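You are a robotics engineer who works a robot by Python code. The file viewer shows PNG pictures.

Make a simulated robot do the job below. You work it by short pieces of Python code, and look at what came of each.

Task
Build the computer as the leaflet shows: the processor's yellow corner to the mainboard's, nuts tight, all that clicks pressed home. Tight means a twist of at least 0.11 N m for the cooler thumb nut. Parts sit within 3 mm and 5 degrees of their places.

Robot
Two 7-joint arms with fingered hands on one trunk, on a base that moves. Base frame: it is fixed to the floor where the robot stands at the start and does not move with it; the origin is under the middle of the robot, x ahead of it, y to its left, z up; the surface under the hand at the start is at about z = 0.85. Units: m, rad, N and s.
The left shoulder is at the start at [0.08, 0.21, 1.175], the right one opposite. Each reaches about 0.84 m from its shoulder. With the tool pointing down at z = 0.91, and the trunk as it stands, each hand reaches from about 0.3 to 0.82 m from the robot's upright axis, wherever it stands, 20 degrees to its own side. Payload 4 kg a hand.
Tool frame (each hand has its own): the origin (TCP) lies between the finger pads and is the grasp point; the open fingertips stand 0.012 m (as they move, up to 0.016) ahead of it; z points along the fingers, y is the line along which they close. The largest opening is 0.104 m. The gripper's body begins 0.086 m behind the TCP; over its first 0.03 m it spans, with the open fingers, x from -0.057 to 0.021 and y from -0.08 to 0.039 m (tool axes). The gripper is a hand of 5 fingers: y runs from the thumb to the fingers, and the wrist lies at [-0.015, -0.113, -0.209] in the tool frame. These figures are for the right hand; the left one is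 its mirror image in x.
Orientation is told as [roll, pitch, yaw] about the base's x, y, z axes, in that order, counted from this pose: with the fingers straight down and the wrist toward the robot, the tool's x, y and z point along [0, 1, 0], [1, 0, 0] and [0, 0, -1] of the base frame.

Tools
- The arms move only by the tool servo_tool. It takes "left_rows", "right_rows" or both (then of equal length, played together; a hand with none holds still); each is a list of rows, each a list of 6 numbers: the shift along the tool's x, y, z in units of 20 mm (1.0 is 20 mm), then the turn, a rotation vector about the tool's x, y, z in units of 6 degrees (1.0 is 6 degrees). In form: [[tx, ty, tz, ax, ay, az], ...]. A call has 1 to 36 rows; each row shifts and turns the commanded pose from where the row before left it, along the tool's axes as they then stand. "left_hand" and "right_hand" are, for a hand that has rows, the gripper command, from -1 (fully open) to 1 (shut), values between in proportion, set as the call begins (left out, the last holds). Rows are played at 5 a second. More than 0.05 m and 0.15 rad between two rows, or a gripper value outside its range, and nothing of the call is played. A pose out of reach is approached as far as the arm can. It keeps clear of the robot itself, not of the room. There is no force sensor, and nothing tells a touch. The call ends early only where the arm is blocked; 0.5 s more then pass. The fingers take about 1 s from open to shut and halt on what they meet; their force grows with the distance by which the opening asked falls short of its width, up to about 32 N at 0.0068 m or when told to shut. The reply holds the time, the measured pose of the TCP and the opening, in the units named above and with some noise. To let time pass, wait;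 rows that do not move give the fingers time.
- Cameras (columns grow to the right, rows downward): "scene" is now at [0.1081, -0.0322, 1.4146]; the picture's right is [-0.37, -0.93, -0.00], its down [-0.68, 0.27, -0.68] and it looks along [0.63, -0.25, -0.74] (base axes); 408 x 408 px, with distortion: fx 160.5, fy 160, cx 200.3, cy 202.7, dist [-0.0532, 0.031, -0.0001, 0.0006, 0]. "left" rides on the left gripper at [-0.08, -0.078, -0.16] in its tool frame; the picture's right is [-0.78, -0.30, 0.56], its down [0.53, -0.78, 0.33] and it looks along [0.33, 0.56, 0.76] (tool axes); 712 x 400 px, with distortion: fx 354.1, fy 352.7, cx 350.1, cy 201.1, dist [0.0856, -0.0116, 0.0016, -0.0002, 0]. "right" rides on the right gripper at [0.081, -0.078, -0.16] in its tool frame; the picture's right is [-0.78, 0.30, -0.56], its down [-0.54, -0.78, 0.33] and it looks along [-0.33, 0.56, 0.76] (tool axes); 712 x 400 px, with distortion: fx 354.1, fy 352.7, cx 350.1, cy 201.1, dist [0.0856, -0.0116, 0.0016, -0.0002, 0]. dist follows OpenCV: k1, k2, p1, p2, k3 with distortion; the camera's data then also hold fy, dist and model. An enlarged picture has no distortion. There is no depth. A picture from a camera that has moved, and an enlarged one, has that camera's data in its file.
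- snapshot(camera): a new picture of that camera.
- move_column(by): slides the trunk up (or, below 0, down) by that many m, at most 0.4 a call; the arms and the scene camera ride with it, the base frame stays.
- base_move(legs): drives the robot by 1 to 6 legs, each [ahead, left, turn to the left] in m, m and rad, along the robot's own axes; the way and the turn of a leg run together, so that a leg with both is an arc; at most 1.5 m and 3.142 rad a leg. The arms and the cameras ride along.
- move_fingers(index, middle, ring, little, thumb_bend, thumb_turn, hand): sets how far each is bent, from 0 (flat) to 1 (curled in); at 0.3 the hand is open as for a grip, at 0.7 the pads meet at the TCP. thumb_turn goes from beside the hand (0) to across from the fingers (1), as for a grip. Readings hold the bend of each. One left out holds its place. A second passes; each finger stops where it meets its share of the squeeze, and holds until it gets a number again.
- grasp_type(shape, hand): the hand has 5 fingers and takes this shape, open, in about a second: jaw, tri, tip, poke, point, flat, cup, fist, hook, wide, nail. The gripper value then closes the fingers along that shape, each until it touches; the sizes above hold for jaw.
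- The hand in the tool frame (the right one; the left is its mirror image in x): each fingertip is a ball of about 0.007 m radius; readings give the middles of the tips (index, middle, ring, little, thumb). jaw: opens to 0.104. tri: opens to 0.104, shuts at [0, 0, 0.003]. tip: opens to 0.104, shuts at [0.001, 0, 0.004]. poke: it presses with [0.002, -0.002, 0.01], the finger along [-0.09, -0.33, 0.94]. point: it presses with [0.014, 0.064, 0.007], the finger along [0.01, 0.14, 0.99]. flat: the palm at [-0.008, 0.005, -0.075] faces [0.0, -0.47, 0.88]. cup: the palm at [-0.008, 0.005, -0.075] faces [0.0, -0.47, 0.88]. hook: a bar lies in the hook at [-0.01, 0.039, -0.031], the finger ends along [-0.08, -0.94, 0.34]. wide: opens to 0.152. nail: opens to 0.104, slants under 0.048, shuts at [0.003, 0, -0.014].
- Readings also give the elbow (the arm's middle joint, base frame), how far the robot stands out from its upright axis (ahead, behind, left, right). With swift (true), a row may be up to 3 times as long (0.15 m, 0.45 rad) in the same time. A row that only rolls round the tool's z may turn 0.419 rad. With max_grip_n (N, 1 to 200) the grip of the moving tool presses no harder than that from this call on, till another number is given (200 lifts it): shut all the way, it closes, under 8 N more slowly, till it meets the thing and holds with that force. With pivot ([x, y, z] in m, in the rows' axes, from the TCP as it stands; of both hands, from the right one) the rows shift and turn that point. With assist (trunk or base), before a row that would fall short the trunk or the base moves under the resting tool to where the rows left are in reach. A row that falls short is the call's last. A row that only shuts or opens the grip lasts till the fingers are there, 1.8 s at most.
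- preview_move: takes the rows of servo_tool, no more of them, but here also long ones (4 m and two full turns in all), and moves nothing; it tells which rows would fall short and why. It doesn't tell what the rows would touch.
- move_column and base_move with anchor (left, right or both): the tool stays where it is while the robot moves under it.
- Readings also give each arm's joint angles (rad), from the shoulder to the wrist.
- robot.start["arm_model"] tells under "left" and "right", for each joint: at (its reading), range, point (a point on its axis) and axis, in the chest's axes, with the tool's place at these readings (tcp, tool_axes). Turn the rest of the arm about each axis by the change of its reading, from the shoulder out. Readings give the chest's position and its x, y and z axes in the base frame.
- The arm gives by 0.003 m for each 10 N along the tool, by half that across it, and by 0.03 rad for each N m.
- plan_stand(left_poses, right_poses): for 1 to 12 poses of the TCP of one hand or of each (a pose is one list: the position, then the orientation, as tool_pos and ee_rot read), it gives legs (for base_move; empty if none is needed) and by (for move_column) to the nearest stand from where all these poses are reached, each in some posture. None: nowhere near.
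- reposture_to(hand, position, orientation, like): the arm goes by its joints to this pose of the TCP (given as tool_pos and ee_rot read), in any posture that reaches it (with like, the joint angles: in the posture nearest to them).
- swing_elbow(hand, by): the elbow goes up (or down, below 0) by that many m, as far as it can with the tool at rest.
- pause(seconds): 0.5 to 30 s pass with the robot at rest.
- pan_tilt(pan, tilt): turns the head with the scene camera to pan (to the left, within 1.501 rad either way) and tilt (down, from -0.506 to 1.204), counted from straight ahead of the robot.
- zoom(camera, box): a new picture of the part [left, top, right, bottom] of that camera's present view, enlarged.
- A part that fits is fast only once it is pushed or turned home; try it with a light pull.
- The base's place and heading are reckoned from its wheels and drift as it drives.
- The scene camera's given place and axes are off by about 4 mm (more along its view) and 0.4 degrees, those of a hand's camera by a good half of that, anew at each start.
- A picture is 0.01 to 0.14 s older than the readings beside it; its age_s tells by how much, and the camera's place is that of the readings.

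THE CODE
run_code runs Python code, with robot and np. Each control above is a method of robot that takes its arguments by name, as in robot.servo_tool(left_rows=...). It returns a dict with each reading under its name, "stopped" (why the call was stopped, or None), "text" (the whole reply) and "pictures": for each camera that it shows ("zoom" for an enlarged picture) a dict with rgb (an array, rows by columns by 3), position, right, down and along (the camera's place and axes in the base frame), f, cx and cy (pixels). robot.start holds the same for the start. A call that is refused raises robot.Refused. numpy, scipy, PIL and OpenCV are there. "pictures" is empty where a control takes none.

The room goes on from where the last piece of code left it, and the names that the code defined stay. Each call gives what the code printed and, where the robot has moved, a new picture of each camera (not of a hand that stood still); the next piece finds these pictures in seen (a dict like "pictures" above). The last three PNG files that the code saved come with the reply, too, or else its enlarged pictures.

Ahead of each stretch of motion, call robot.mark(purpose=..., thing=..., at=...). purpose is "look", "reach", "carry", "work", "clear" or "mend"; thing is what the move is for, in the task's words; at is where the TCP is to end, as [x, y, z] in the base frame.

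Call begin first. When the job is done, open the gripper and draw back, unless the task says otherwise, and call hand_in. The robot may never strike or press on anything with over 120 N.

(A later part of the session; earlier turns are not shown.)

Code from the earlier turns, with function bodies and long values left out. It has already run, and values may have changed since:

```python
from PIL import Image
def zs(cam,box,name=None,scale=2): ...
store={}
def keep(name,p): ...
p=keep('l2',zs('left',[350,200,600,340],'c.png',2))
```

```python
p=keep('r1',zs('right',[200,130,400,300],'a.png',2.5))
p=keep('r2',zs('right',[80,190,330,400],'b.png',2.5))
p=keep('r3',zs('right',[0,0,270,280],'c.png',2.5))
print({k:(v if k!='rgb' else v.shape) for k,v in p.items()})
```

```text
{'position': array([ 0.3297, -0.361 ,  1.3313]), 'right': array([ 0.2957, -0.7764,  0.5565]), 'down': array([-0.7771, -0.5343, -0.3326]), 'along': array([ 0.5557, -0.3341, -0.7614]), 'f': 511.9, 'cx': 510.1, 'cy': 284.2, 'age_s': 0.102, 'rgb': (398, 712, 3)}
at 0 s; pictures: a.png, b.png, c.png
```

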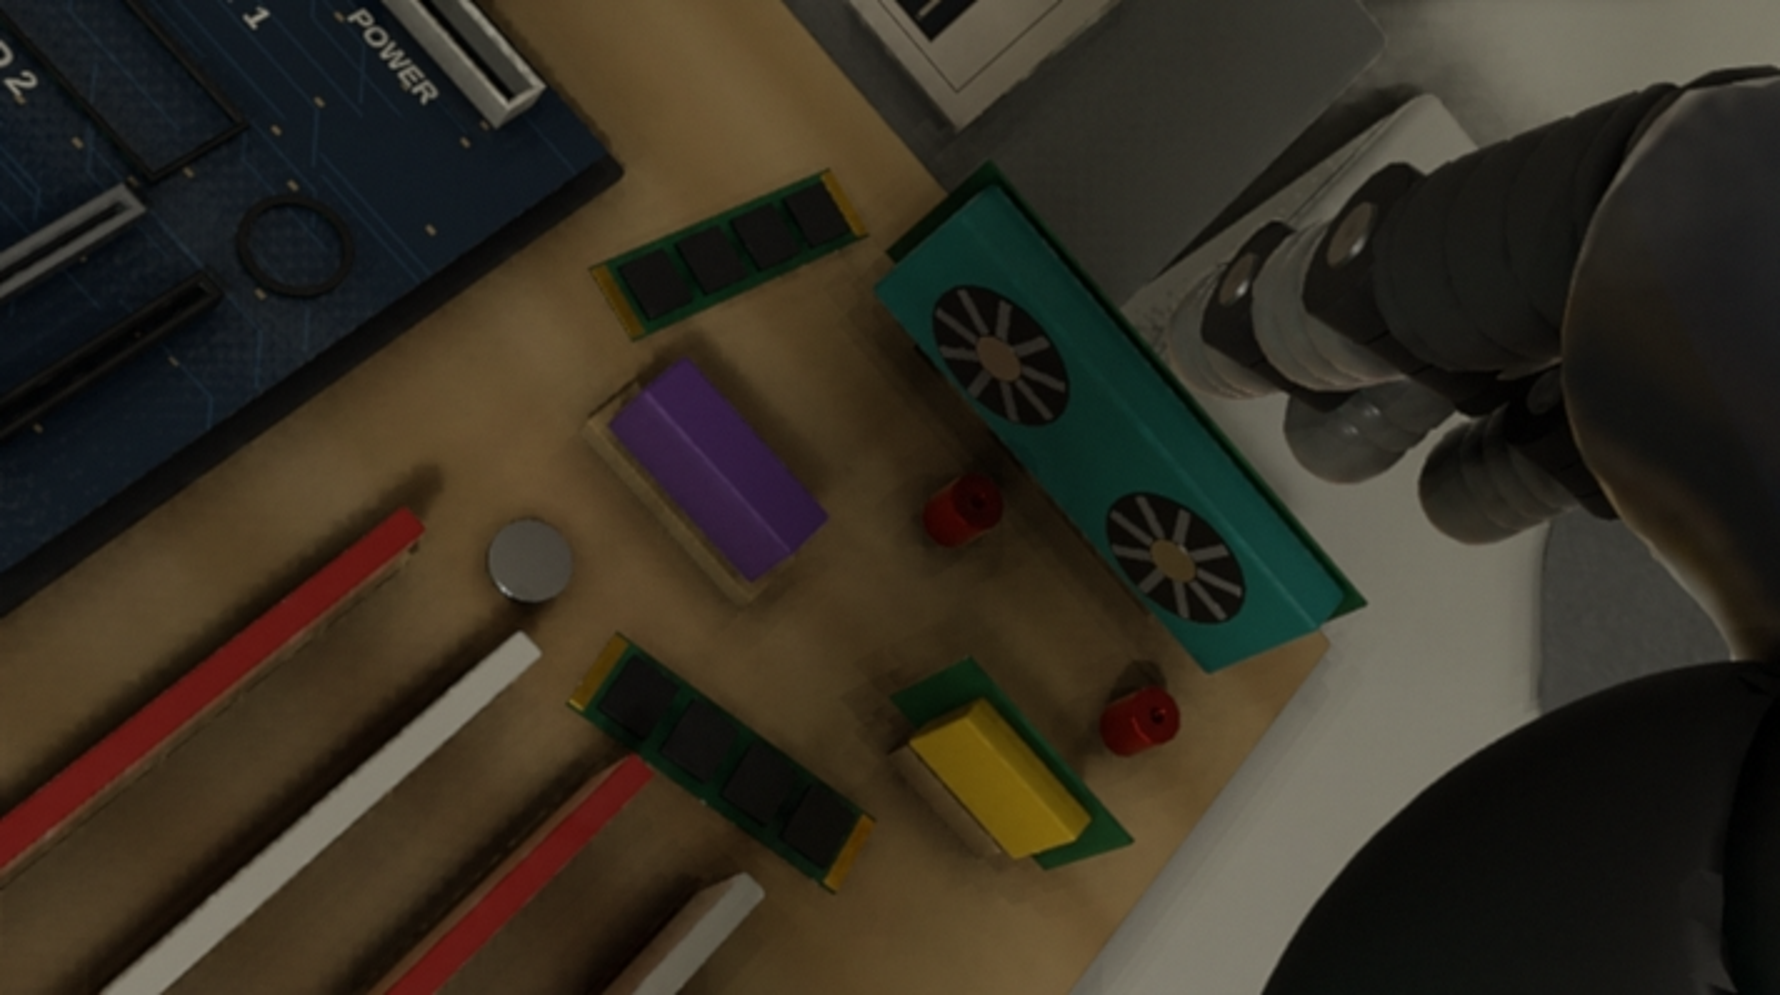

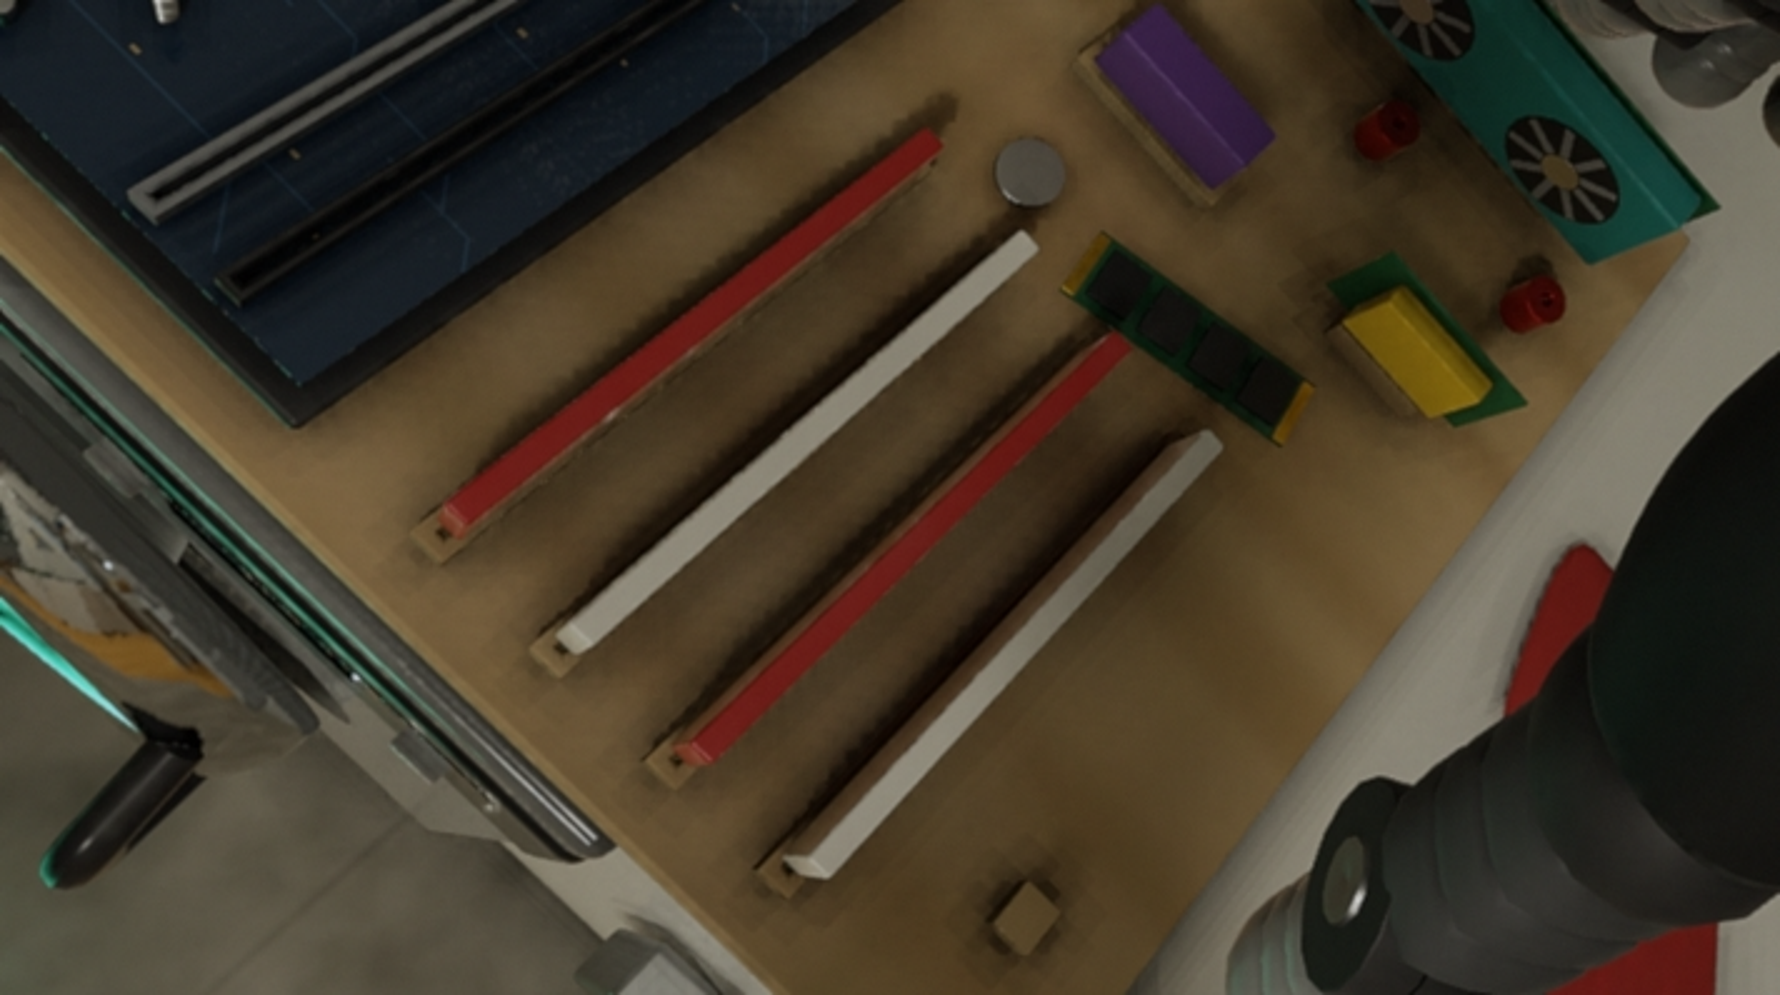

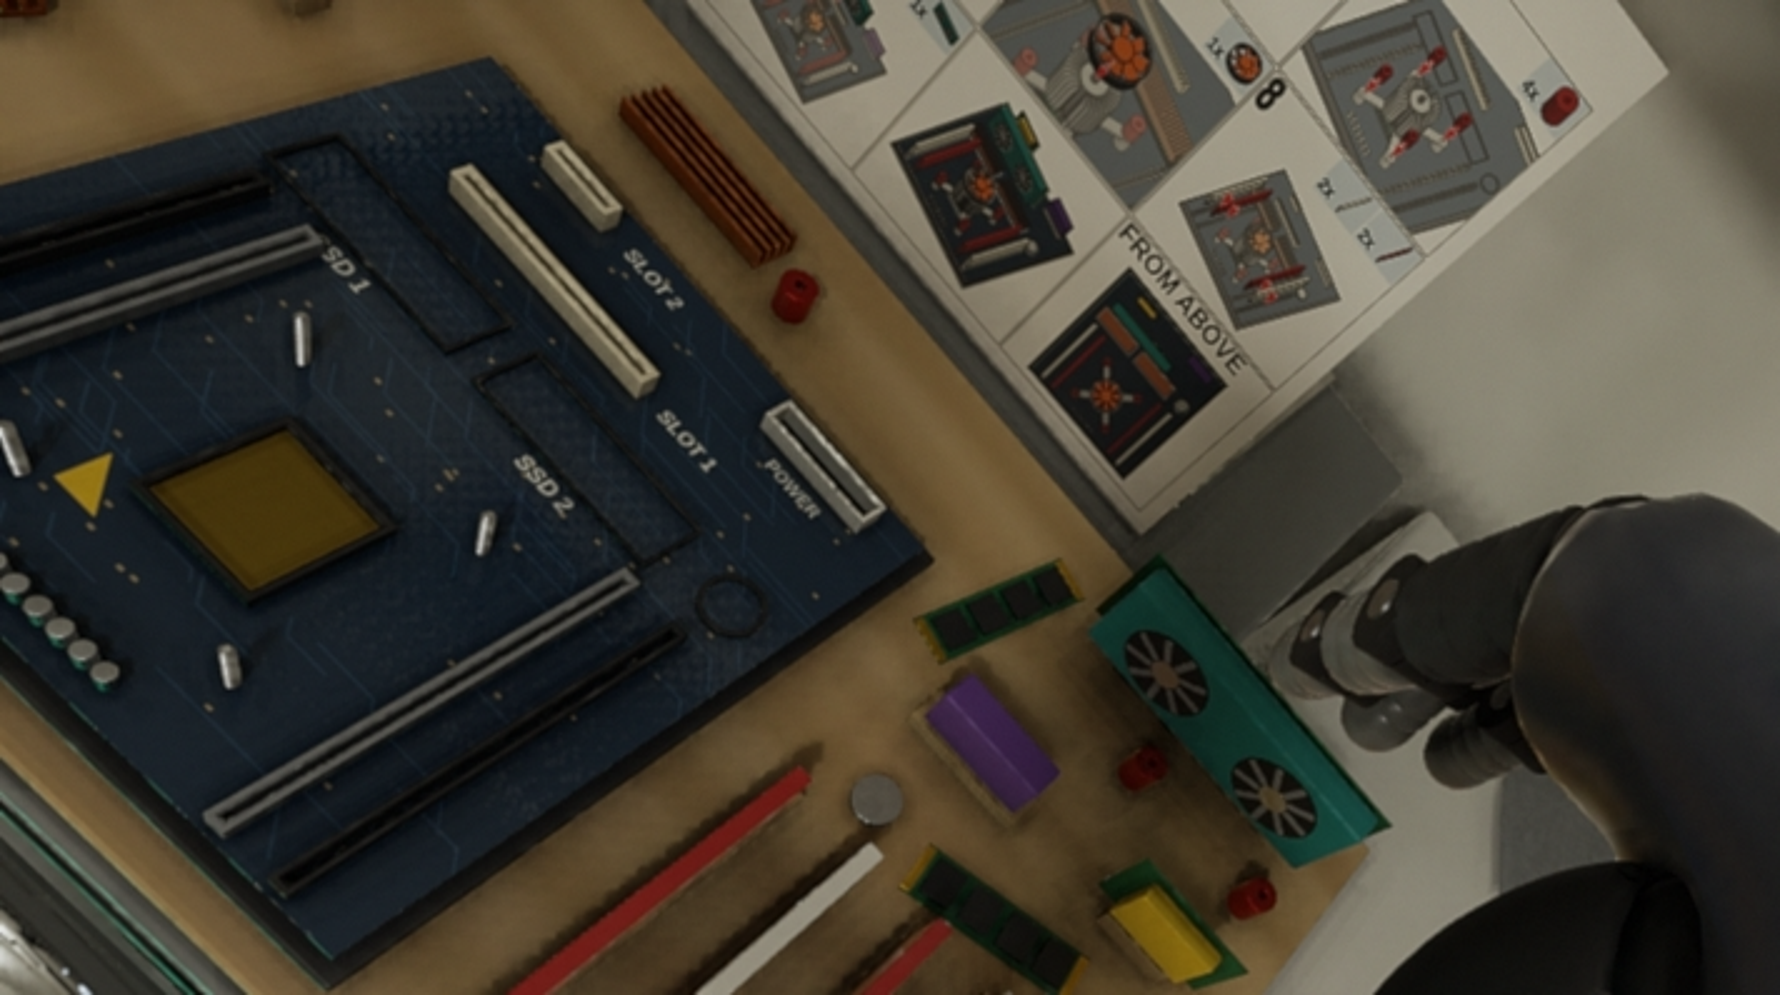

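```python
lib = r'''
import numpy as np, cv2
from PIL import Image, ImageDraw
from scipy.spatial.transform import Rotation as Rot
def camR(p):
    R=np.array([p['right'],p['down'],p['along']],float).T
    U,_,Vt=np.linalg.svd(R); return U@Vt
def ray(p,uv,s=1.0):
    u=(uv[0]+0.5)/s-0.5; v=(uv[1]+0.5)/s-0.5
    x=(u-p['cx'])/p['f']; y=(v-p['cy'])/p.get('fy',p['f'])
    if 'dist' in p and p['dist'] is not None:
        K=np.array([[p['f'],0,p['cx']],[0,p.get('fy',p['f']),p['cy']],[0,0,1.]])
        x,y=cv2.undistortPoints(np.array([[[u,v]]],float),K,np.array(p['dist'],float))[0,0]
    d=camR(p)@np.array([x,y,1.0]); return np.array(p['position'],float), d/np.linalg.norm(d)
def proj(p,P):
    P=np.asarray(P,float); q=(P-np.array(p['position']))@camR(p)
    x=q[...,0]/q[...,2]; y=q[...,1]/q[...,2]
    if 'dist' in p and p['dist'] is not None:
        k1,k2,p1,p2,k3=p['dist']; r2=x*x+y*y; f=1+k1*r2+k2*r2*r2+k3*r2**3
        x,y=x*f+2*p1*x*y+p2*(r2+2*x*x), y*f+p1*(r2+2*y*y)+2*p2*x*y
    return np.stack([x*p['f']+p['cx'], y*p.get('fy',p['f'])+p['cy']],-1)
def onz(p,uv,z,s=1.0):
    o,d=ray(p,uv,s); return o+d*(z-o[2])/d[2]
def tri(*obs):
    A=np.zeros((3,3));b=np.zeros(3);rs=[]
    for p,uv,s in obs:
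        o,d=ray(p,uv,s);M=np.eye(3)-np.outer(d,d);A+=M;b+=M@o;rs.append((o,M))
    X=np.linalg.solve(A,b)
    return X,[float(np.linalg.norm(M@(X-o))) for o,M in rs]
'''
open('lib.py','w').write(lib); exec(lib)
np.set_printoptions(precision=4,suppress=True,linewidth=160)
sb,r3=store['s_board'],store['r3']
for a,b in [((444,760),(112,453)),((447,811),(55,478)),((512,807),(97,518)),((955,212),(920,545)),((1143,910),(333,958)),((102,245),(492,58)),((411,505),(302,317)),((733,492),(488,515)),((777,744),(227,650)),((427,758),(8,425))]:
    print(tri((sb,a,3),(r3,b,2.5)))
sl=store['s_left']
print('cpu')
for a,b in [((622,943),(724,490)),((789,937),(948,459)),((778,1076),(1004,695)),((601,1083),(763,717))]:
    print(tri((sl,a,3),(store['l2'],b,2)))
print('cooler holes')
for a,b in [((505,371),(476,301)),((422,570),(468,636))]:
    print(tri((sl,a,3),(store['l1'],b,2)))
print('board',tri((sl,(965,374),3),(store['l1'],(1106,98),2)))
```

```text
(array([ 0.4917, -0.186 ,  0.8946]), [0.0006325544344715822, 0.0006325544344714056])
(array([ 0.4779, -0.1814,  0.8938]), [0.0008457184351794712, 0.0008457184351794408])
(array([ 0.4735, -0.1956,  0.8941]), [0.0007220664008261779, 0.0007220664008263551])
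(array([ 0.6132, -0.3849,  0.9009]), [0.00031443955006835617, 0.0003144395500682318])
(array([ 0.3958, -0.3135,  0.8951]), [0.00031067980725028773, 0.000310679807250428])
(array([ 0.6932, -0.1658,  0.8937]), [0.001330590113686025, 0.0013305901136860575])
(array([ 0.5476, -0.2001,  0.9196]), [0.0010450079292632472, 0.0010450079292633047])
(array([ 0.5224, -0.2726,  0.9209]), [0.0006701471596498004, 0.0006701471596499385])
(array([ 0.45  , -0.2485,  0.92  ]), [0.00042364061195689914, 0.00042364061195692765])
(array([ 0.4758, -0.1757,  0.9185]), [0.0006744646072997783, 0.0006744646072998201])
cpu
(array([ 0.5486, -0.0305,  0.8799]), [0.003972588755421308, 0.003972588755421199])
(array([ 0.5369, -0.067 ,  0.8783]), [0.004581385583625285, 0.0045813855836252726])
(array([ 0.5007, -0.0547,  0.8761]), [0.004430148587942329, 0.004430148587942334])
(array([ 0.5126, -0.0175,  0.8779]), [0.0038452104302832877, 0.0038452104302833887])
cooler holes
(array([ 0.7441, -0.0441,  0.896 ]), [0.004171526752239778, 0.004171526752239752])
(array([ 0.6795, -0.0094,  0.8913]), [0.0037780183767745007, 0.0037780183767745297])
board (array([ 0.709 , -0.1633,  0.882 ]), [0.005021363472142569, 0.005021363472142547])
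at 0 s; pictures: none, as the robot has not moved
```

```python
rs=[robot.snapshot(camera='left') for i in range(6)]
print(rs[0].keys()); print(rs[0]['text'])
for r in rs:
    p=r['pictures']['left']; print(p['position'],p['along'],p['right'],r.get('left_tool_pos'),r.get('left_ee_rot'), r.get('t'))
print([m for m in dir(robot) if not m.startswith('_')])
import inspect
r=robot.preview_move(left_rows=[[0,0,1,0,0,0]])
print(r)
```

```text
dict_keys(['stopped', 'text', 'taken', 'pictures'])
taken
[ 0.453  -0.0966  1.2558] [ 0.5544  0.3338 -0.7624] [-0.2968 -0.7764 -0.5559] None None None
[ 0.453  -0.0966  1.2558] [ 0.5544  0.3338 -0.7624] [-0.2968 -0.7764 -0.5559] None None None
[ 0.453  -0.0966  1.2558] [ 0.5544  0.3338 -0.7624] [-0.2968 -0.7764 -0.5559] None None None
[ 0.453  -0.0966  1.2558] [ 0.5544  0.3338 -0.7624] [-0.2968 -0.7764 -0.5559] None None None
[ 0.453  -0.0966  1.2558] [ 0.5544  0.3338 -0.7624] [-0.2968 -0.7764 -0.5559] None None None
[ 0.453  -0.0966  1.2558] [ 0.5544  0.3338 -0.7624] [-0.2968 -0.7764 -0.5559] None None None
['Refused', 'start']
{'stopped': None, 'text': 'every row is in reach\nleft fingertips at the last pose, as now bent (base frame): [[0.588, -0.02, 1.075], [0.589, -0.003, 1.074], [0.59, 0.014, 1.078], [0.588, 0.029, 1.097], [0.471, -0.014, 1.076]]', 'every row is in reach': '', 'left fingertips at the last pose, as now bent (base frame)': [[0.588, -0.02, 1.075], [0.589, -0.003, 1.074], [0.59, 0.014, 1.078], [0.588, 0.029, 1.097], [0.471, -0.014, 1.076]], 'pictures': {}}
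at 0 s; pictures: scene
```

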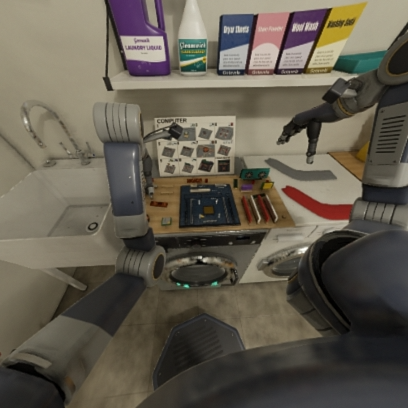

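```python
lib2 = r'''
from scipy.optimize import least_squares
R0=np.array([[0,1,0],[1,0,0],[0,0,-1.]]).T
def rpy2R(rpy): return Rot.from_euler('xyz',rpy).as_matrix()@R0
def R2rpy(R): return Rot.from_matrix(R@R0.T).as_euler('xyz')
def Rz(a): return Rot.from_euler('z',a).as_matrix()
AM=robot.start['arm_model']
def fk(hand,q,full=False):
    m=AM[hand]; R=np.eye(3); t=np.zeros(3); pts=[];axs=[]
    for i in range(7):
        a=np.array(m['axis'][i]); a=a/np.linalg.norm(a); p=np.array(m['point'][i])
        pts.append(R@p+t); axs.append(R@a)
        th=q[i]-m['at'][i]
        K=np.array([[0,-a[2],a[1]],[a[2],0,-a[0]],[-a[1],a[0],0]])
        Ri=np.eye(3)+np.sin(th)*K+(1-np.cos(th))*K@K
        t=t+R@(p-Ri@p); R=R@Ri
    P=R@np.array(m['tcp'])+t; Rt=R@np.array(m['tool_axes']).T
    if full: return P,Rt,np.array(pts),np.array(axs)
    return P,Rt
def rotvec(R):
    return Rot.from_matrix(R).as_rotvec()
def ik(hand,P,R,q0,it=80,margin=0.03):
    rg=np.array(AM[hand]['range']); lo=rg[:,0]+margin; hi=rg[:,1]-margin
    q=np.clip(np.array(q0,float),lo,hi)
    for k in range(it):
        p,Rt,pts,axs=fk(hand,q,True)
        e=np.r_[P-p,0.25*rotvec(R@Rt.T)]
        if np.linalg.norm(e)<2e-4: break
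        J=np.vstack([np.cross(axs,p-pts).T,0.25*axs.T])
        act=np.ones(7,bool)
        for _ in range(4):
            Ja=J*act
            dq=Ja.T@np.linalg.solve(Ja@Ja.T+1e-4*np.eye(6),e)
            bad=((q<=lo+1e-9)&(dq<0))|((q>=hi-1e-9)&(dq>0))
            if not (bad&act).any(): break
            act&=~bad
        s=min(1,0.3/max(1e-9,abs(dq).max()))
        q=np.clip(q+s*dq,lo,hi)
    return q,np.linalg.norm(e)
def ortho(p,z,org,yaw,xr,yr,res):
    # picture: up = +x (table), left = +y
    xs=np.arange(xr[1],xr[0],-res); ys=np.arange(yr[1],yr[0],-res)
    X,Y=np.meshgrid(xs,ys,indexing='ij')
    P=np.stack([X,Y,np.zeros_like(X)],-1)@Rz(yaw).T+np.array([org[0],org[1],z])
    uv=proj(p,P).astype(np.float32)
    return cv2.remap(p['rgb'],uv[...,0],uv[...,1],cv2.INTER_CUBIC,borderValue=0)
'''
open('lib2.py','w').write(lib2); exec(lib2)
for h in ['left','right']:
    print(fk(h,robot.start[h+'_joint angles']))
keep('s_all',zs('scene',[135,160,305,240]))
yaw0=np.radians(-20)
o=ortho(store['s_all'],0.88,[0,0],yaw0,(0.40,0.85),(-0.42,0.36),0.0006)
o=Image.fromarray(o); d=ImageDraw.Draw(o)
for x in np.arange(0.45,0.85,0.05):
    r=(0.85-x)/0.0006; d.line([(0,r),(o.width,r)],fill=(255,255,255),width=1); d.text((2,r),'%.2f'%x,fill=(255,255,0))
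for y in np.arange(-0.4,0.36,0.05):
    c=(0.36-y)/0.0006; d.line([(c,0),(c,o.height)],fill=(255,255,255),width=1); d.text((c+2,2),'%.2f'%y,fill=(255,255,0))
o.save('a.png')
keep('s_shelf',zs('scene',[90,0,408,200],'b.png',2.5))
```

```text
(array([ 0.5264, -0.0112, -0.0754]), array([[ 0.0011,  1.    ,  0.0039],
       [ 1.    , -0.0011, -0.0022],
       [-0.0022,  0.0039, -1.    ]]))
(array([ 0.4021, -0.4384,  0.0013]), array([[-0.0003,  1.    ,  0.0031],
       [ 1.    ,  0.0003, -0.0025],
       [-0.0025,  0.0031, -1.    ]]))
at 0 s; pictures: a.png, b.png
```

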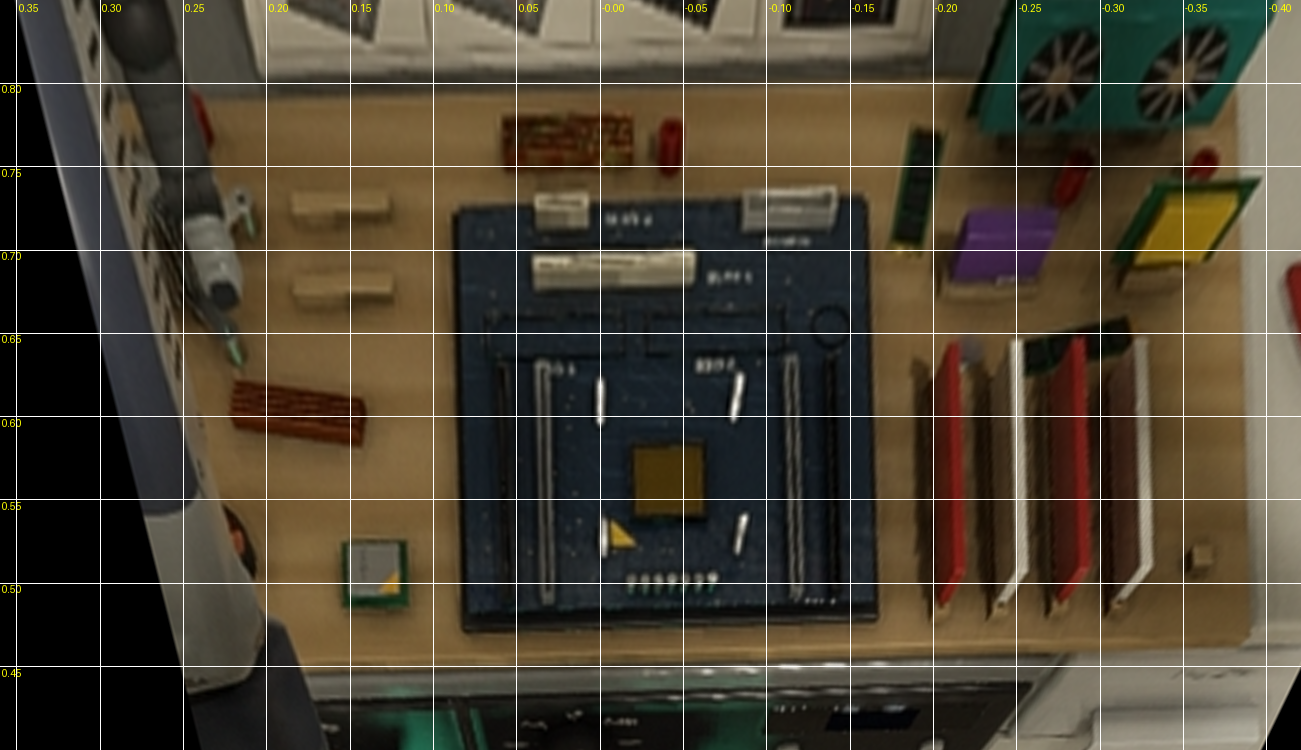

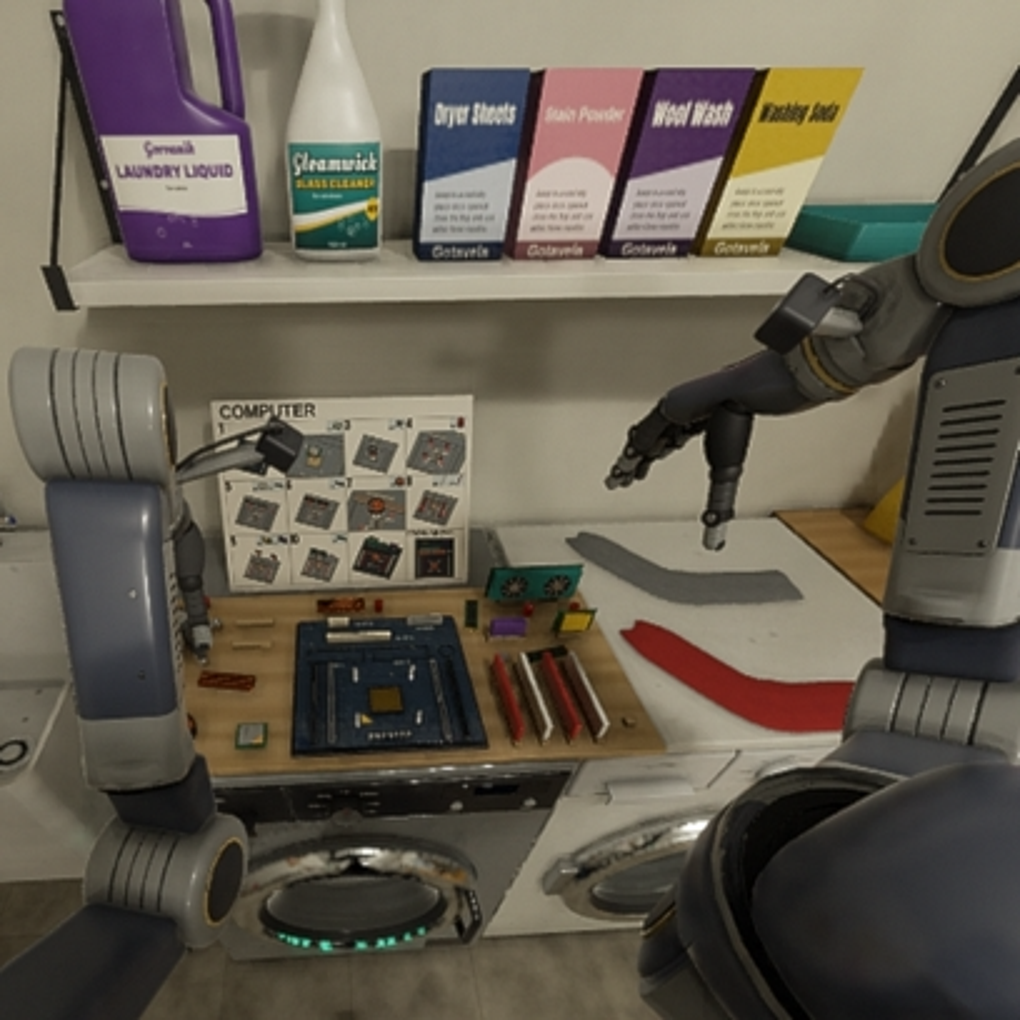

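```python
def yaw_range(hand,Pc,q0,step=10,tilt=None):
    # continuous yaw sweep from 0 each way, in chest frame
    q,e=ik(hand,Pc,rpy2R([0,0,0]),q0,200)
    if e>1e-3: return None
    out=[]
    for sg in (-1,1):
        qq=q.copy(); a=0
        while abs(a)<200:
            q2,e=ik(hand,Pc,rpy2R([0,0,np.radians(a+sg*step)]),qq,60)
            if e>1e-3: break
            qq=q2; a+=sg*step
        out.append(a)
    el=fk(hand,q,True)[2][3]
    return out,np.round(el,2)
qR=[0.3,1.0,-0.3,1.4,0.3,-1.6,0.0]; qL=[-0.3,1.0,0.3,1.4,-0.3,-1.6,0.0]
pts={'nutF':(0.51,0.0),'nutB':(0.60,0.0),'back':(0.76,0.0),'gpu':(0.78,-0.26),'ram':(0.55,-0.24),'cpu':(0.50,0.18)}
for adv in (0.0,0.08,0.14):
  for H in (1.175,1.28,1.38):
    print('adv',adv,'H',H)
    for k,(x,y) in pts.items():
        Pc=np.array([x-adv,y,0.90-H])
        print('   ',k,'R',yaw_range('right',Pc,qR),'L',yaw_range('left',Pc,qL))
```

```text
adv 0.0 H 1.175
    nutF R ([-130, 180], array([ 0.24, -0.2 , -0.25])) L ([-180, 130], array([ 0.19,  0.11, -0.26]))
    nutB R ([-80, 110], array([ 0.29, -0.18, -0.21])) L ([-110, 80], array([ 0.24,  0.1 , -0.22]))
    back R None L None
    gpu R ([-20, 0], array([ 0.37, -0.25, -0.07])) L None
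    ram R ([-170, 160], array([ 0.21, -0.27, -0.26])) L ([-90, 10], array([ 0.24, -0.  , -0.13]))
    cpu R ([-60, 130], array([ 0.28, -0.09, -0.19])) L ([-200, 180], array([ 0.18,  0.16, -0.28]))
adv 0.0 H 1.28
    nutF R ([-120, 160], array([ 0.19, -0.21, -0.28])) L ([-150, 120], array([ 0.15,  0.14, -0.28]))
    nutB R ([-70, 100], array([ 0.25, -0.19, -0.24])) L ([-100, 70], array([ 0.21,  0.11, -0.25]))
    back R None L None
    gpu R None L None
    ram R ([-150, 130], array([ 0.16, -0.25, -0.29])) L ([-70, 0], array([ 0.24,  0.  , -0.14]))
    cpu R ([-40, 110], array([ 0.26, -0.1 , -0.22])) L ([-190, 180], array([ 0.11,  0.19, -0.3 ]))
adv 0.0 H 1.38
    nutF R ([-90, 130], array([ 0.17, -0.21, -0.29])) L ([-130, 90], array([ 0.13,  0.16, -0.29]))
    nutB R ([-50, 80], array([ 0.24, -0.19, -0.25])) L ([-80, 50], array([ 0.21,  0.12, -0.26]))
    back R None L None
    gpu R None L None
    ram R ([-120, 100], array([ 0.14, -0.24, -0.29])) L None
    cpu R ([-20, 90], array([ 0.24, -0.09, -0.22])) L ([-160, 160], array([ 0.09,  0.2 , -0.3 ]))
adv 0.08 H 1.175
    nutF R ([-160, 200], array([ 0.2 , -0.2 , -0.27])) L ([-200, 160], array([ 0.15,  0.13, -0.28]))
    nutB R ([-130, 170], array([ 0.25, -0.19, -0.25])) L ([-170, 120], array([ 0.19,  0.11, -0.26]))
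    back R ([-50, 70], array([ 0.33, -0.17, -0.16])) L ([-70, 50], array([ 0.3 ,  0.09, -0.17]))
    gpu R ([-80, 50], array([ 0.31, -0.28, -0.18])) L None
    ram R ([-200, 200], array([ 0.15, -0.25, -0.29])) L ([-120, 40], array([ 0.2 ,  0.01, -0.18]))
    cpu R ([-80, 160], array([ 0.25, -0.09, -0.21])) L ([-200, 200], array([ 0.11,  0.18, -0.3 ]))
adv 0.08 H 1.28
    nutF R ([-160, 200], array([ 0.13, -0.22, -0.29])) L ([-200, 160], array([ 0.1 ,  0.18, -0.3 ]))
    nutB R ([-110, 150], array([ 0.2 , -0.21, -0.27])) L ([-150, 110], array([ 0.16,  0.14, -0.28]))
    back R ([-40, 60], array([ 0.31, -0.16, -0.19])) L ([-60, 30], array([ 0.28,  0.11, -0.19]))
    gpu R ([-70, 40], array([ 0.29, -0.27, -0.2 ])) L None
    ram R ([-200, 200], array([ 0.09, -0.22, -0.3 ])) L ([-110, 30], array([ 0.19,  0.02, -0.2 ]))
    cpu R ([-70, 150], array([ 0.23, -0.12, -0.24])) L ([-200, 200], array([ 0.04,  0.23, -0.3 ]))
adv 0.08 H 1.38
    nutF R ([-140, 200], array([ 0.1 , -0.22, -0.3 ])) L ([-200, 140], array([ 0.08,  0.2 , -0.3 ]))
    nutB R ([-80, 120], array([ 0.18, -0.21, -0.28])) L ([-120, 80], array([ 0.14,  0.15, -0.29]))
    back R ([-10, 30], array([ 0.31, -0.14, -0.18])) L ([-30, 10], array([ 0.3 ,  0.11, -0.18]))
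    gpu R ([-40, 20], array([ 0.29, -0.26, -0.2 ])) L None
    ram R ([-180, 180], array([ 0.06, -0.21, -0.3 ])) L ([-90, 0], array([ 0.2 ,  0.02, -0.2 ]))
    cpu R ([-50, 130], array([ 0.21, -0.12, -0.25])) L ([-200, 190], array([ 0.01,  0.24, -0.29]))
adv 0.14 H 1.175
    nutF R ([-170, 200], array([ 0.17, -0.2 , -0.28])) L ([-200, 170], array([ 0.12,  0.16, -0.29]))
    nutB R ([-160, 200], array([ 0.22, -0.2 , -0.26])) L ([-200, 160], array([ 0.16,  0.12, -0.28]))
    back R ([-70, 100], array([ 0.3 , -0.18, -0.2 ])) L ([-100, 70], array([ 0.26,  0.09, -0.21]))
    gpu R ([-110, 80], array([ 0.27, -0.28, -0.22])) L None
    ram R ([-200, 200], array([ 0.11, -0.23, -0.3 ])) L ([-140, 50], array([ 0.17,  0.01, -0.2 ]))
    cpu R ([-110, 200], array([ 0.24, -0.09, -0.22])) L ([-200, 200], array([ 0.06,  0.21, -0.3 ]))
adv 0.14 H 1.28
    nutF R ([-170, 200], array([ 0.08, -0.22, -0.3 ])) L ([-200, 170], array([ 0.07,  0.21, -0.3 ]))
    nutB R ([-150, 200], array([ 0.15, -0.21, -0.29])) L ([-200, 150], array([ 0.12,  0.17, -0.29]))
    back R ([-60, 90], array([ 0.27, -0.19, -0.23])) L ([-90, 60], array([ 0.23,  0.11, -0.24]))
    gpu R ([-100, 70], array([ 0.24, -0.27, -0.25])) L None
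    ram R ([-200, 200], array([ 0.03, -0.19, -0.3 ])) L ([-130, 40], array([ 0.16,  0.04, -0.23]))
    cpu R ([-90, 180], array([ 0.21, -0.12, -0.25])) L ([-200, 200], array([-0.03,  0.27, -0.28]))
adv 0.14 H 1.38
    nutF R ([-160, 200], array([ 0.04, -0.22, -0.3 ])) L ([-200, 150], array([ 0.06,  0.24, -0.3 ]))
    nutB R ([-120, 160], array([ 0.13, -0.22, -0.3 ])) L ([-160, 120], array([ 0.1 ,  0.18, -0.3 ]))
    back R ([-40, 70], array([ 0.26, -0.18, -0.24])) L ([-70, 40], array([ 0.23,  0.12, -0.24]))
    gpu R ([-80, 50], array([ 0.23, -0.26, -0.25])) L None
    ram R ([-200, 200], array([ 0.01, -0.17, -0.29])) L ([-110, 20], array([ 0.16,  0.04, -0.23]))
    cpu R ([-60, 150], array([ 0.2 , -0.13, -0.26])) L ([-90, 200], array([-0.04,  0.28, -0.27]))
at 0 s; pictures: none, as the robot has not moved
```

```python
keep('s_floor',zs('scene',[140,230,290,380],'a.png',2))
keep('l3',zs('left',[500,50,712,200],'b.png',2))
keep('l4',zs('left',[530,190,712,345],'c.png',2))
```

```text
at 0 s; pictures: a.png, b.png, c.png
```

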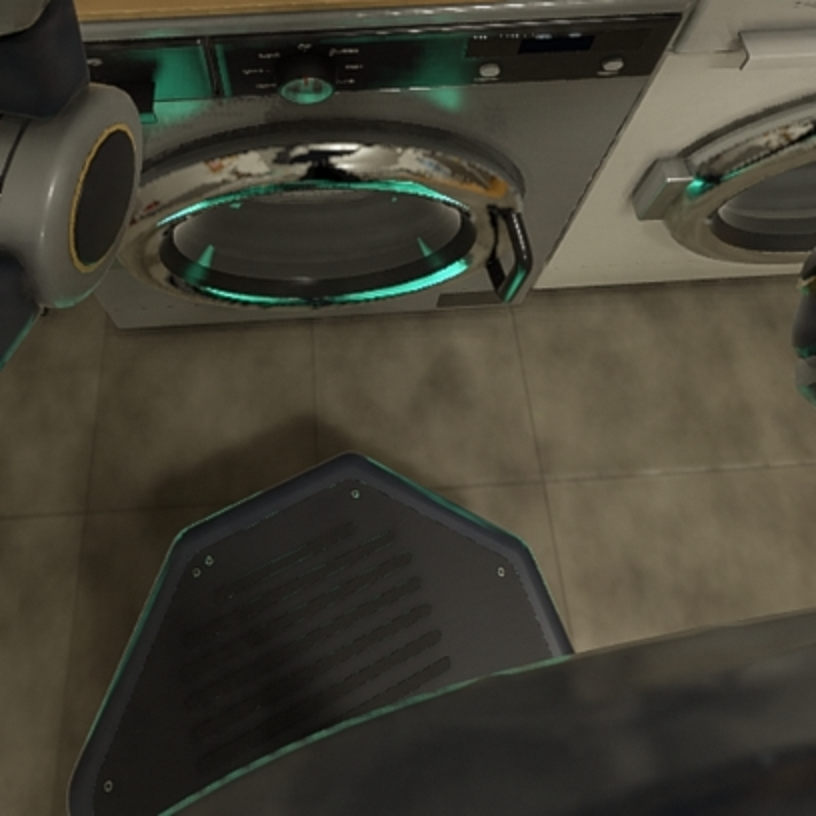

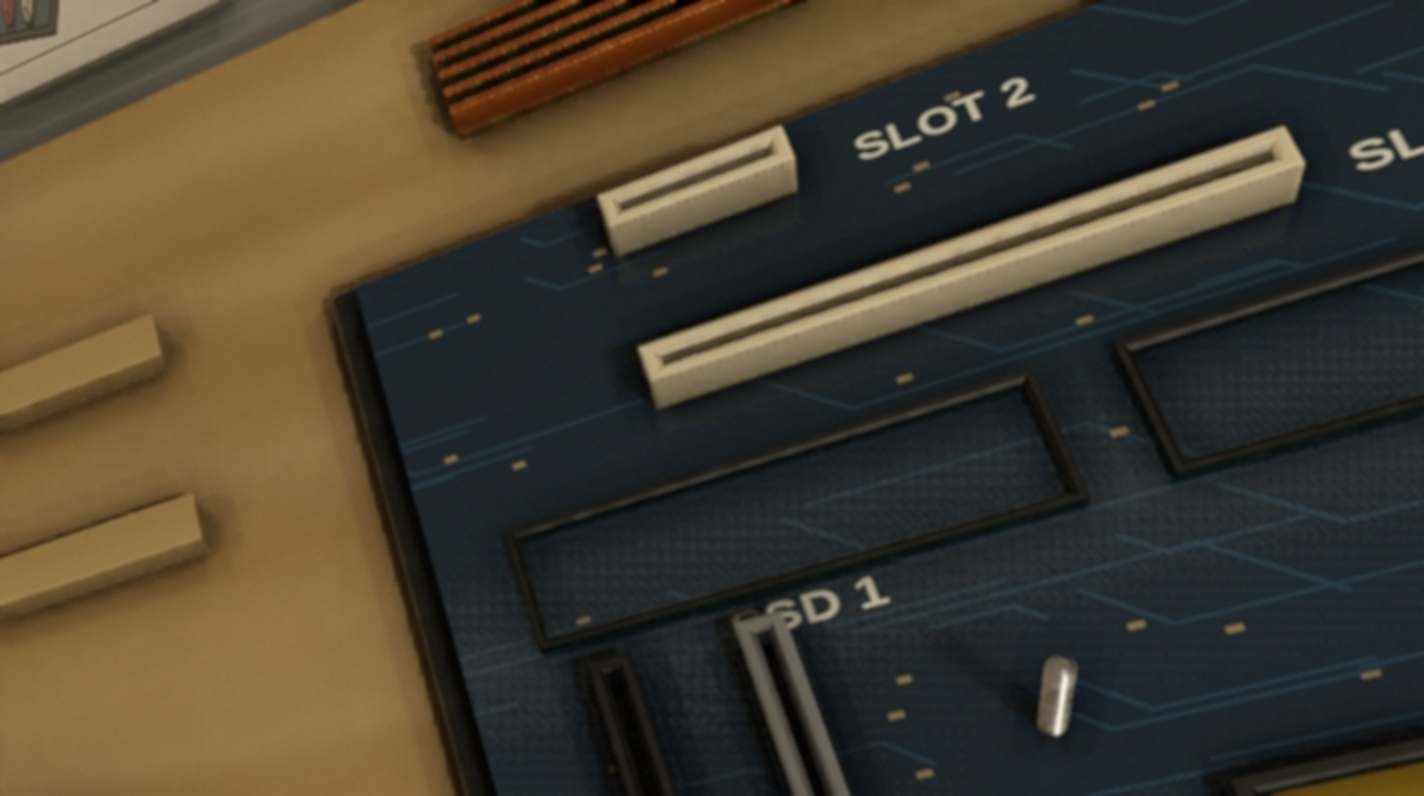

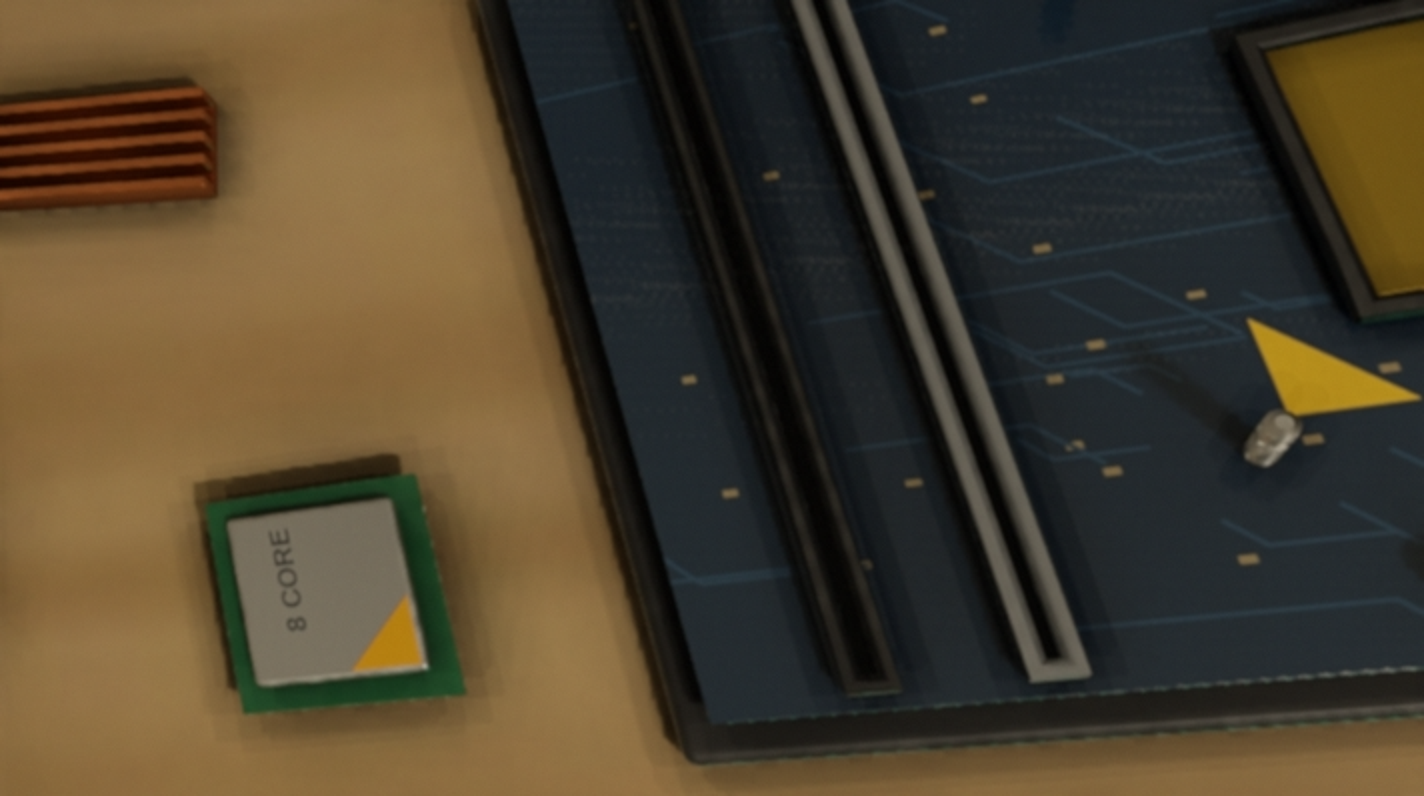

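```python
lib3 = r'''
from scipy import ndimage as ndi
CAMW={'left':(712,400),'right':(712,400),'scene':(408,408)}
def full(cam):
    return robot.snapshot(camera=cam)['pictures'][cam]
def pads(p,zplane):
    im=p['rgb'].astype(np.float32)
    R,G,B=im[...,0],im[...,1],im[...,2]
    Rs=cv2.GaussianBlur(R,(0,0),0.7); Bs=cv2.GaussianBlur(B,(0,0),0.7); Gs=cv2.GaussianBlur(G,(0,0),0.7)
    o,d=ray(p,(im.shape[1]/2,im.shape[0]/2)); 
    dist=abs((zplane-o[2])/min(d[2],-0.2)); s=p['f']/dist*0.001 # px per mm
    k=int(max(5,s*5))|1
    bg=cv2.morphologyEx(Rs,cv2.MORPH_OPEN,np.ones((k,k),np.uint8))
    top=Rs-bg
    m=(top>22)&(bg<75)
    lab,n=ndi.label(m); out=[]
    for i,sl in enumerate(ndi.find_objects(lab)):
        mm=lab[sl]==i+1
        if sl[0].start<4 or sl[1].start<4 or sl[0].stop>im.shape[0]-4 or sl[1].stop>im.shape[1]-4: continue
        t=top[sl]*mm; pk=t.max()
        if pk<35: continue
        w=np.clip(t-0.35*pk,0,None); core=t>0.5*pk
        rb=(Rs[sl]-Bs[sl])[t>0.8*pk].mean()/Rs[sl][t>0.8*pk].mean()
        if not 0.17<rb<0.6: continue
        yy,xx=np.mgrid[sl]
        u=(w*xx).sum()/w.sum(); v=(w*yy).sum()/w.sum()
        oo,dd=ray(p,(u,v))
        if dd[2]>-0.15: continue
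        Q=np.array([onz(p,uv,zplane) for uv in [(u,v),(u+1,v),(u,v+1)]])
        A=(Q[1:]-Q[0])[:,:2]
        area=core.sum()*abs(np.linalg.det(A))*1e6
        pts=np.stack([xx[core]-u,yy[core]-v],-1)@A*1000
        ev=np.sqrt(np.maximum(np.linalg.eigvalsh(pts.T@pts/len(pts)),1e-9))
        if not(1.8<area<7 and ev[1]<1.05 and ev[0]>0.25): continue
        # surroundings must be blue board
        r=int(s*2.5)+2; y0,x0=int(round(v)),int(round(u))
        pat=im[max(0,y0-r):y0+r+1,max(0,x0-r):x0+r+1].reshape(-1,3); md=np.median(pat,0)
        if md[2]<md[0]+1: continue
        out.append(((u-p['cx'])/p['f'],(v-p['cy'])/p['f'],area,ev[0],ev[1]))
    return np.array(out).reshape(-1,5)
def grab(cam,corners,zplane,zoomf=2.5):
    f=full(cam); W,H=CAMW[cam]
    g=np.array([(1-a)*(1-b)*corners[0]+a*(1-b)*corners[1]+a*b*corners[2]+(1-a)*b*corners[3] for a in np.linspace(0,1,25) for b in np.linspace(0,1,25)])
    q=(g-f['position'])@camR(f); ok=(q[:,2]>0.02)&(abs(q[:,0]/q[:,2])<1.3)&(abs(q[:,1]/q[:,2])<1.3)
    uv=proj(f,g[ok]) if ok.any() else np.zeros((0,2))
    uv=uv[(uv[:,0]>0)&(uv[:,0]<W)&(uv[:,1]>0)&(uv[:,1]<H)]
    view={'cam':cam,'full':f,'tiles':[],'xy':np.zeros((0,2))}
    if len(uv)<3: return view
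    lo=np.maximum(uv.min(0)-3,0); hi=np.minimum(uv.max(0)+3,[W,H])
    tw,th=W/zoomf,H/zoomf
    nx=max(1,int(np.ceil((hi[0]-lo[0]-0.08*tw)/(0.92*tw)))); ny=max(1,int(np.ceil((hi[1]-lo[1]-0.1*th)/(0.9*th))))
    det=[]
    for x0 in (np.linspace(lo[0],hi[0]-tw,nx) if nx>1 else [(lo[0]+hi[0]-tw)/2]):
        for y0 in (np.linspace(lo[1],hi[1]-th,ny) if ny>1 else [(lo[1]+hi[1]-th)/2]):
            x0=min(max(x0,0),W-tw); y0=min(max(y0,0),H-th)
            if ((uv[:,0]>x0)&(uv[:,0]<x0+tw)&(uv[:,1]>y0)&(uv[:,1]<y0+th)).sum()<2: continue
            p=robot.zoom(camera=cam,box=[int(x0),int(y0),int(x0+tw),int(y0+th)])['pictures']['zoom']
            view['tiles'].append(p); det+=list(pads(p,zplane))
    det=np.array(det).reshape(-1,5); keepd=[]; used=np.zeros(len(det),bool)
    for i in range(len(det)):
        if used[i]: continue
        nb=np.linalg.norm(det[:,:2]-det[i,:2],axis=1)<0.002; used|=nb; keepd.append(det[nb].mean(0))
    view['det']=np.array(keepd).reshape(-1,5); view['xy']=view['det'][:,:2]
    return view
def backp(pos,R,xy,z):
    d=np.c_[xy,np.ones(len(xy))]@R.T
    return pos+d*((z-pos[2])/d[:,2])[:,None]
'''
open('lib3.py','w').write(lib3); exec(lib3)
import time
t0=time.time()
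BC=np.array([[0.6932,-0.1658,0.89],[0.6132,-0.3849,0.89],[0.3958,-0.3135,0.89],[0.47,-0.085,0.89]])
BC=BC.mean(0)+(BC-BC.mean(0))*1.1
V0={c:grab(c,BC,0.888,zoomf=(6 if c=='scene' else 3)) for c in ('left','right','scene')}
print(time.time()-t0)
import matplotlib
```

```text
12.925676584243774
Traceback (most recent call last):
  File "code11", line 77, in <module>
    import matplotlib
ModuleNotFoundError: No module named 'matplotlib'
at 0 s; pictures: 041_zoom.png, 043_zoom.png, 044_zoom.png
```

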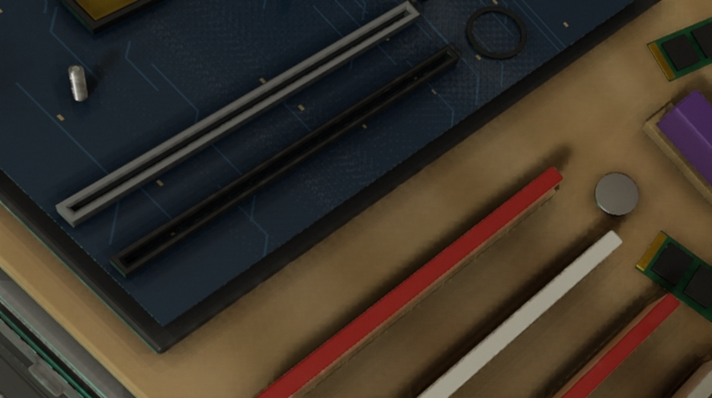

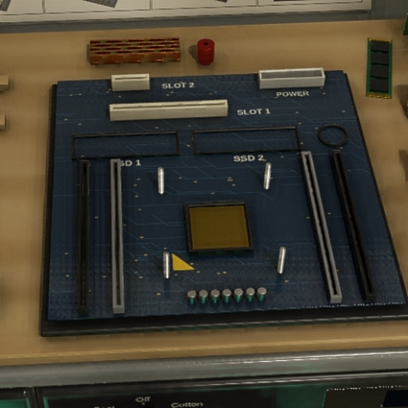

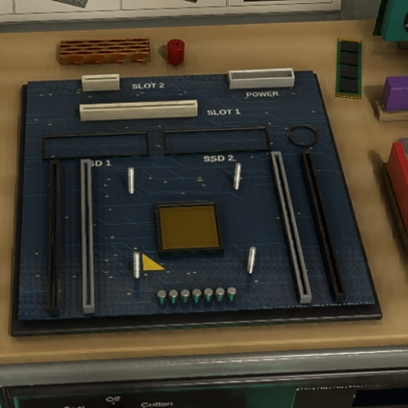

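```python
im=Image.new('RGB',(1000,1000)); d=ImageDraw.Draw(im)
for c,col in zip(('left','right','scene'),('red','lime','cyan')):
    v=V0[c]; print(c,len(v['tiles']),len(v['xy']),np.median(v['det'][:,2:],0))
    P=backp(v['full']['position'],camR(v['full']),v['xy'],0.888)@Rz(np.radians(-18.5))
    for x,y,z in P:
        u=(0.09-y)/0.0003; w=(0.75-x)/0.0003
        d.ellipse([u-3,w-3,u+3,w+3],outline=col)
im.save('a.png')
```

```text
left 3 34 [2.8264 0.3857 0.5932]
right 6 47 [2.7355 0.3686 0.5953]
numpy/_core/fromnumeric.py:3860: RuntimeWarning: Mean of empty slice.
  return _methods._mean(a, axis=axis, dtype=dtype,
numpy/_core/_methods.py:136: RuntimeWarning: invalid value encountered in divide
  ret = um.true_divide(
scene 2 0 [nan nan nan]
at 0 s; pictures: a.png
```

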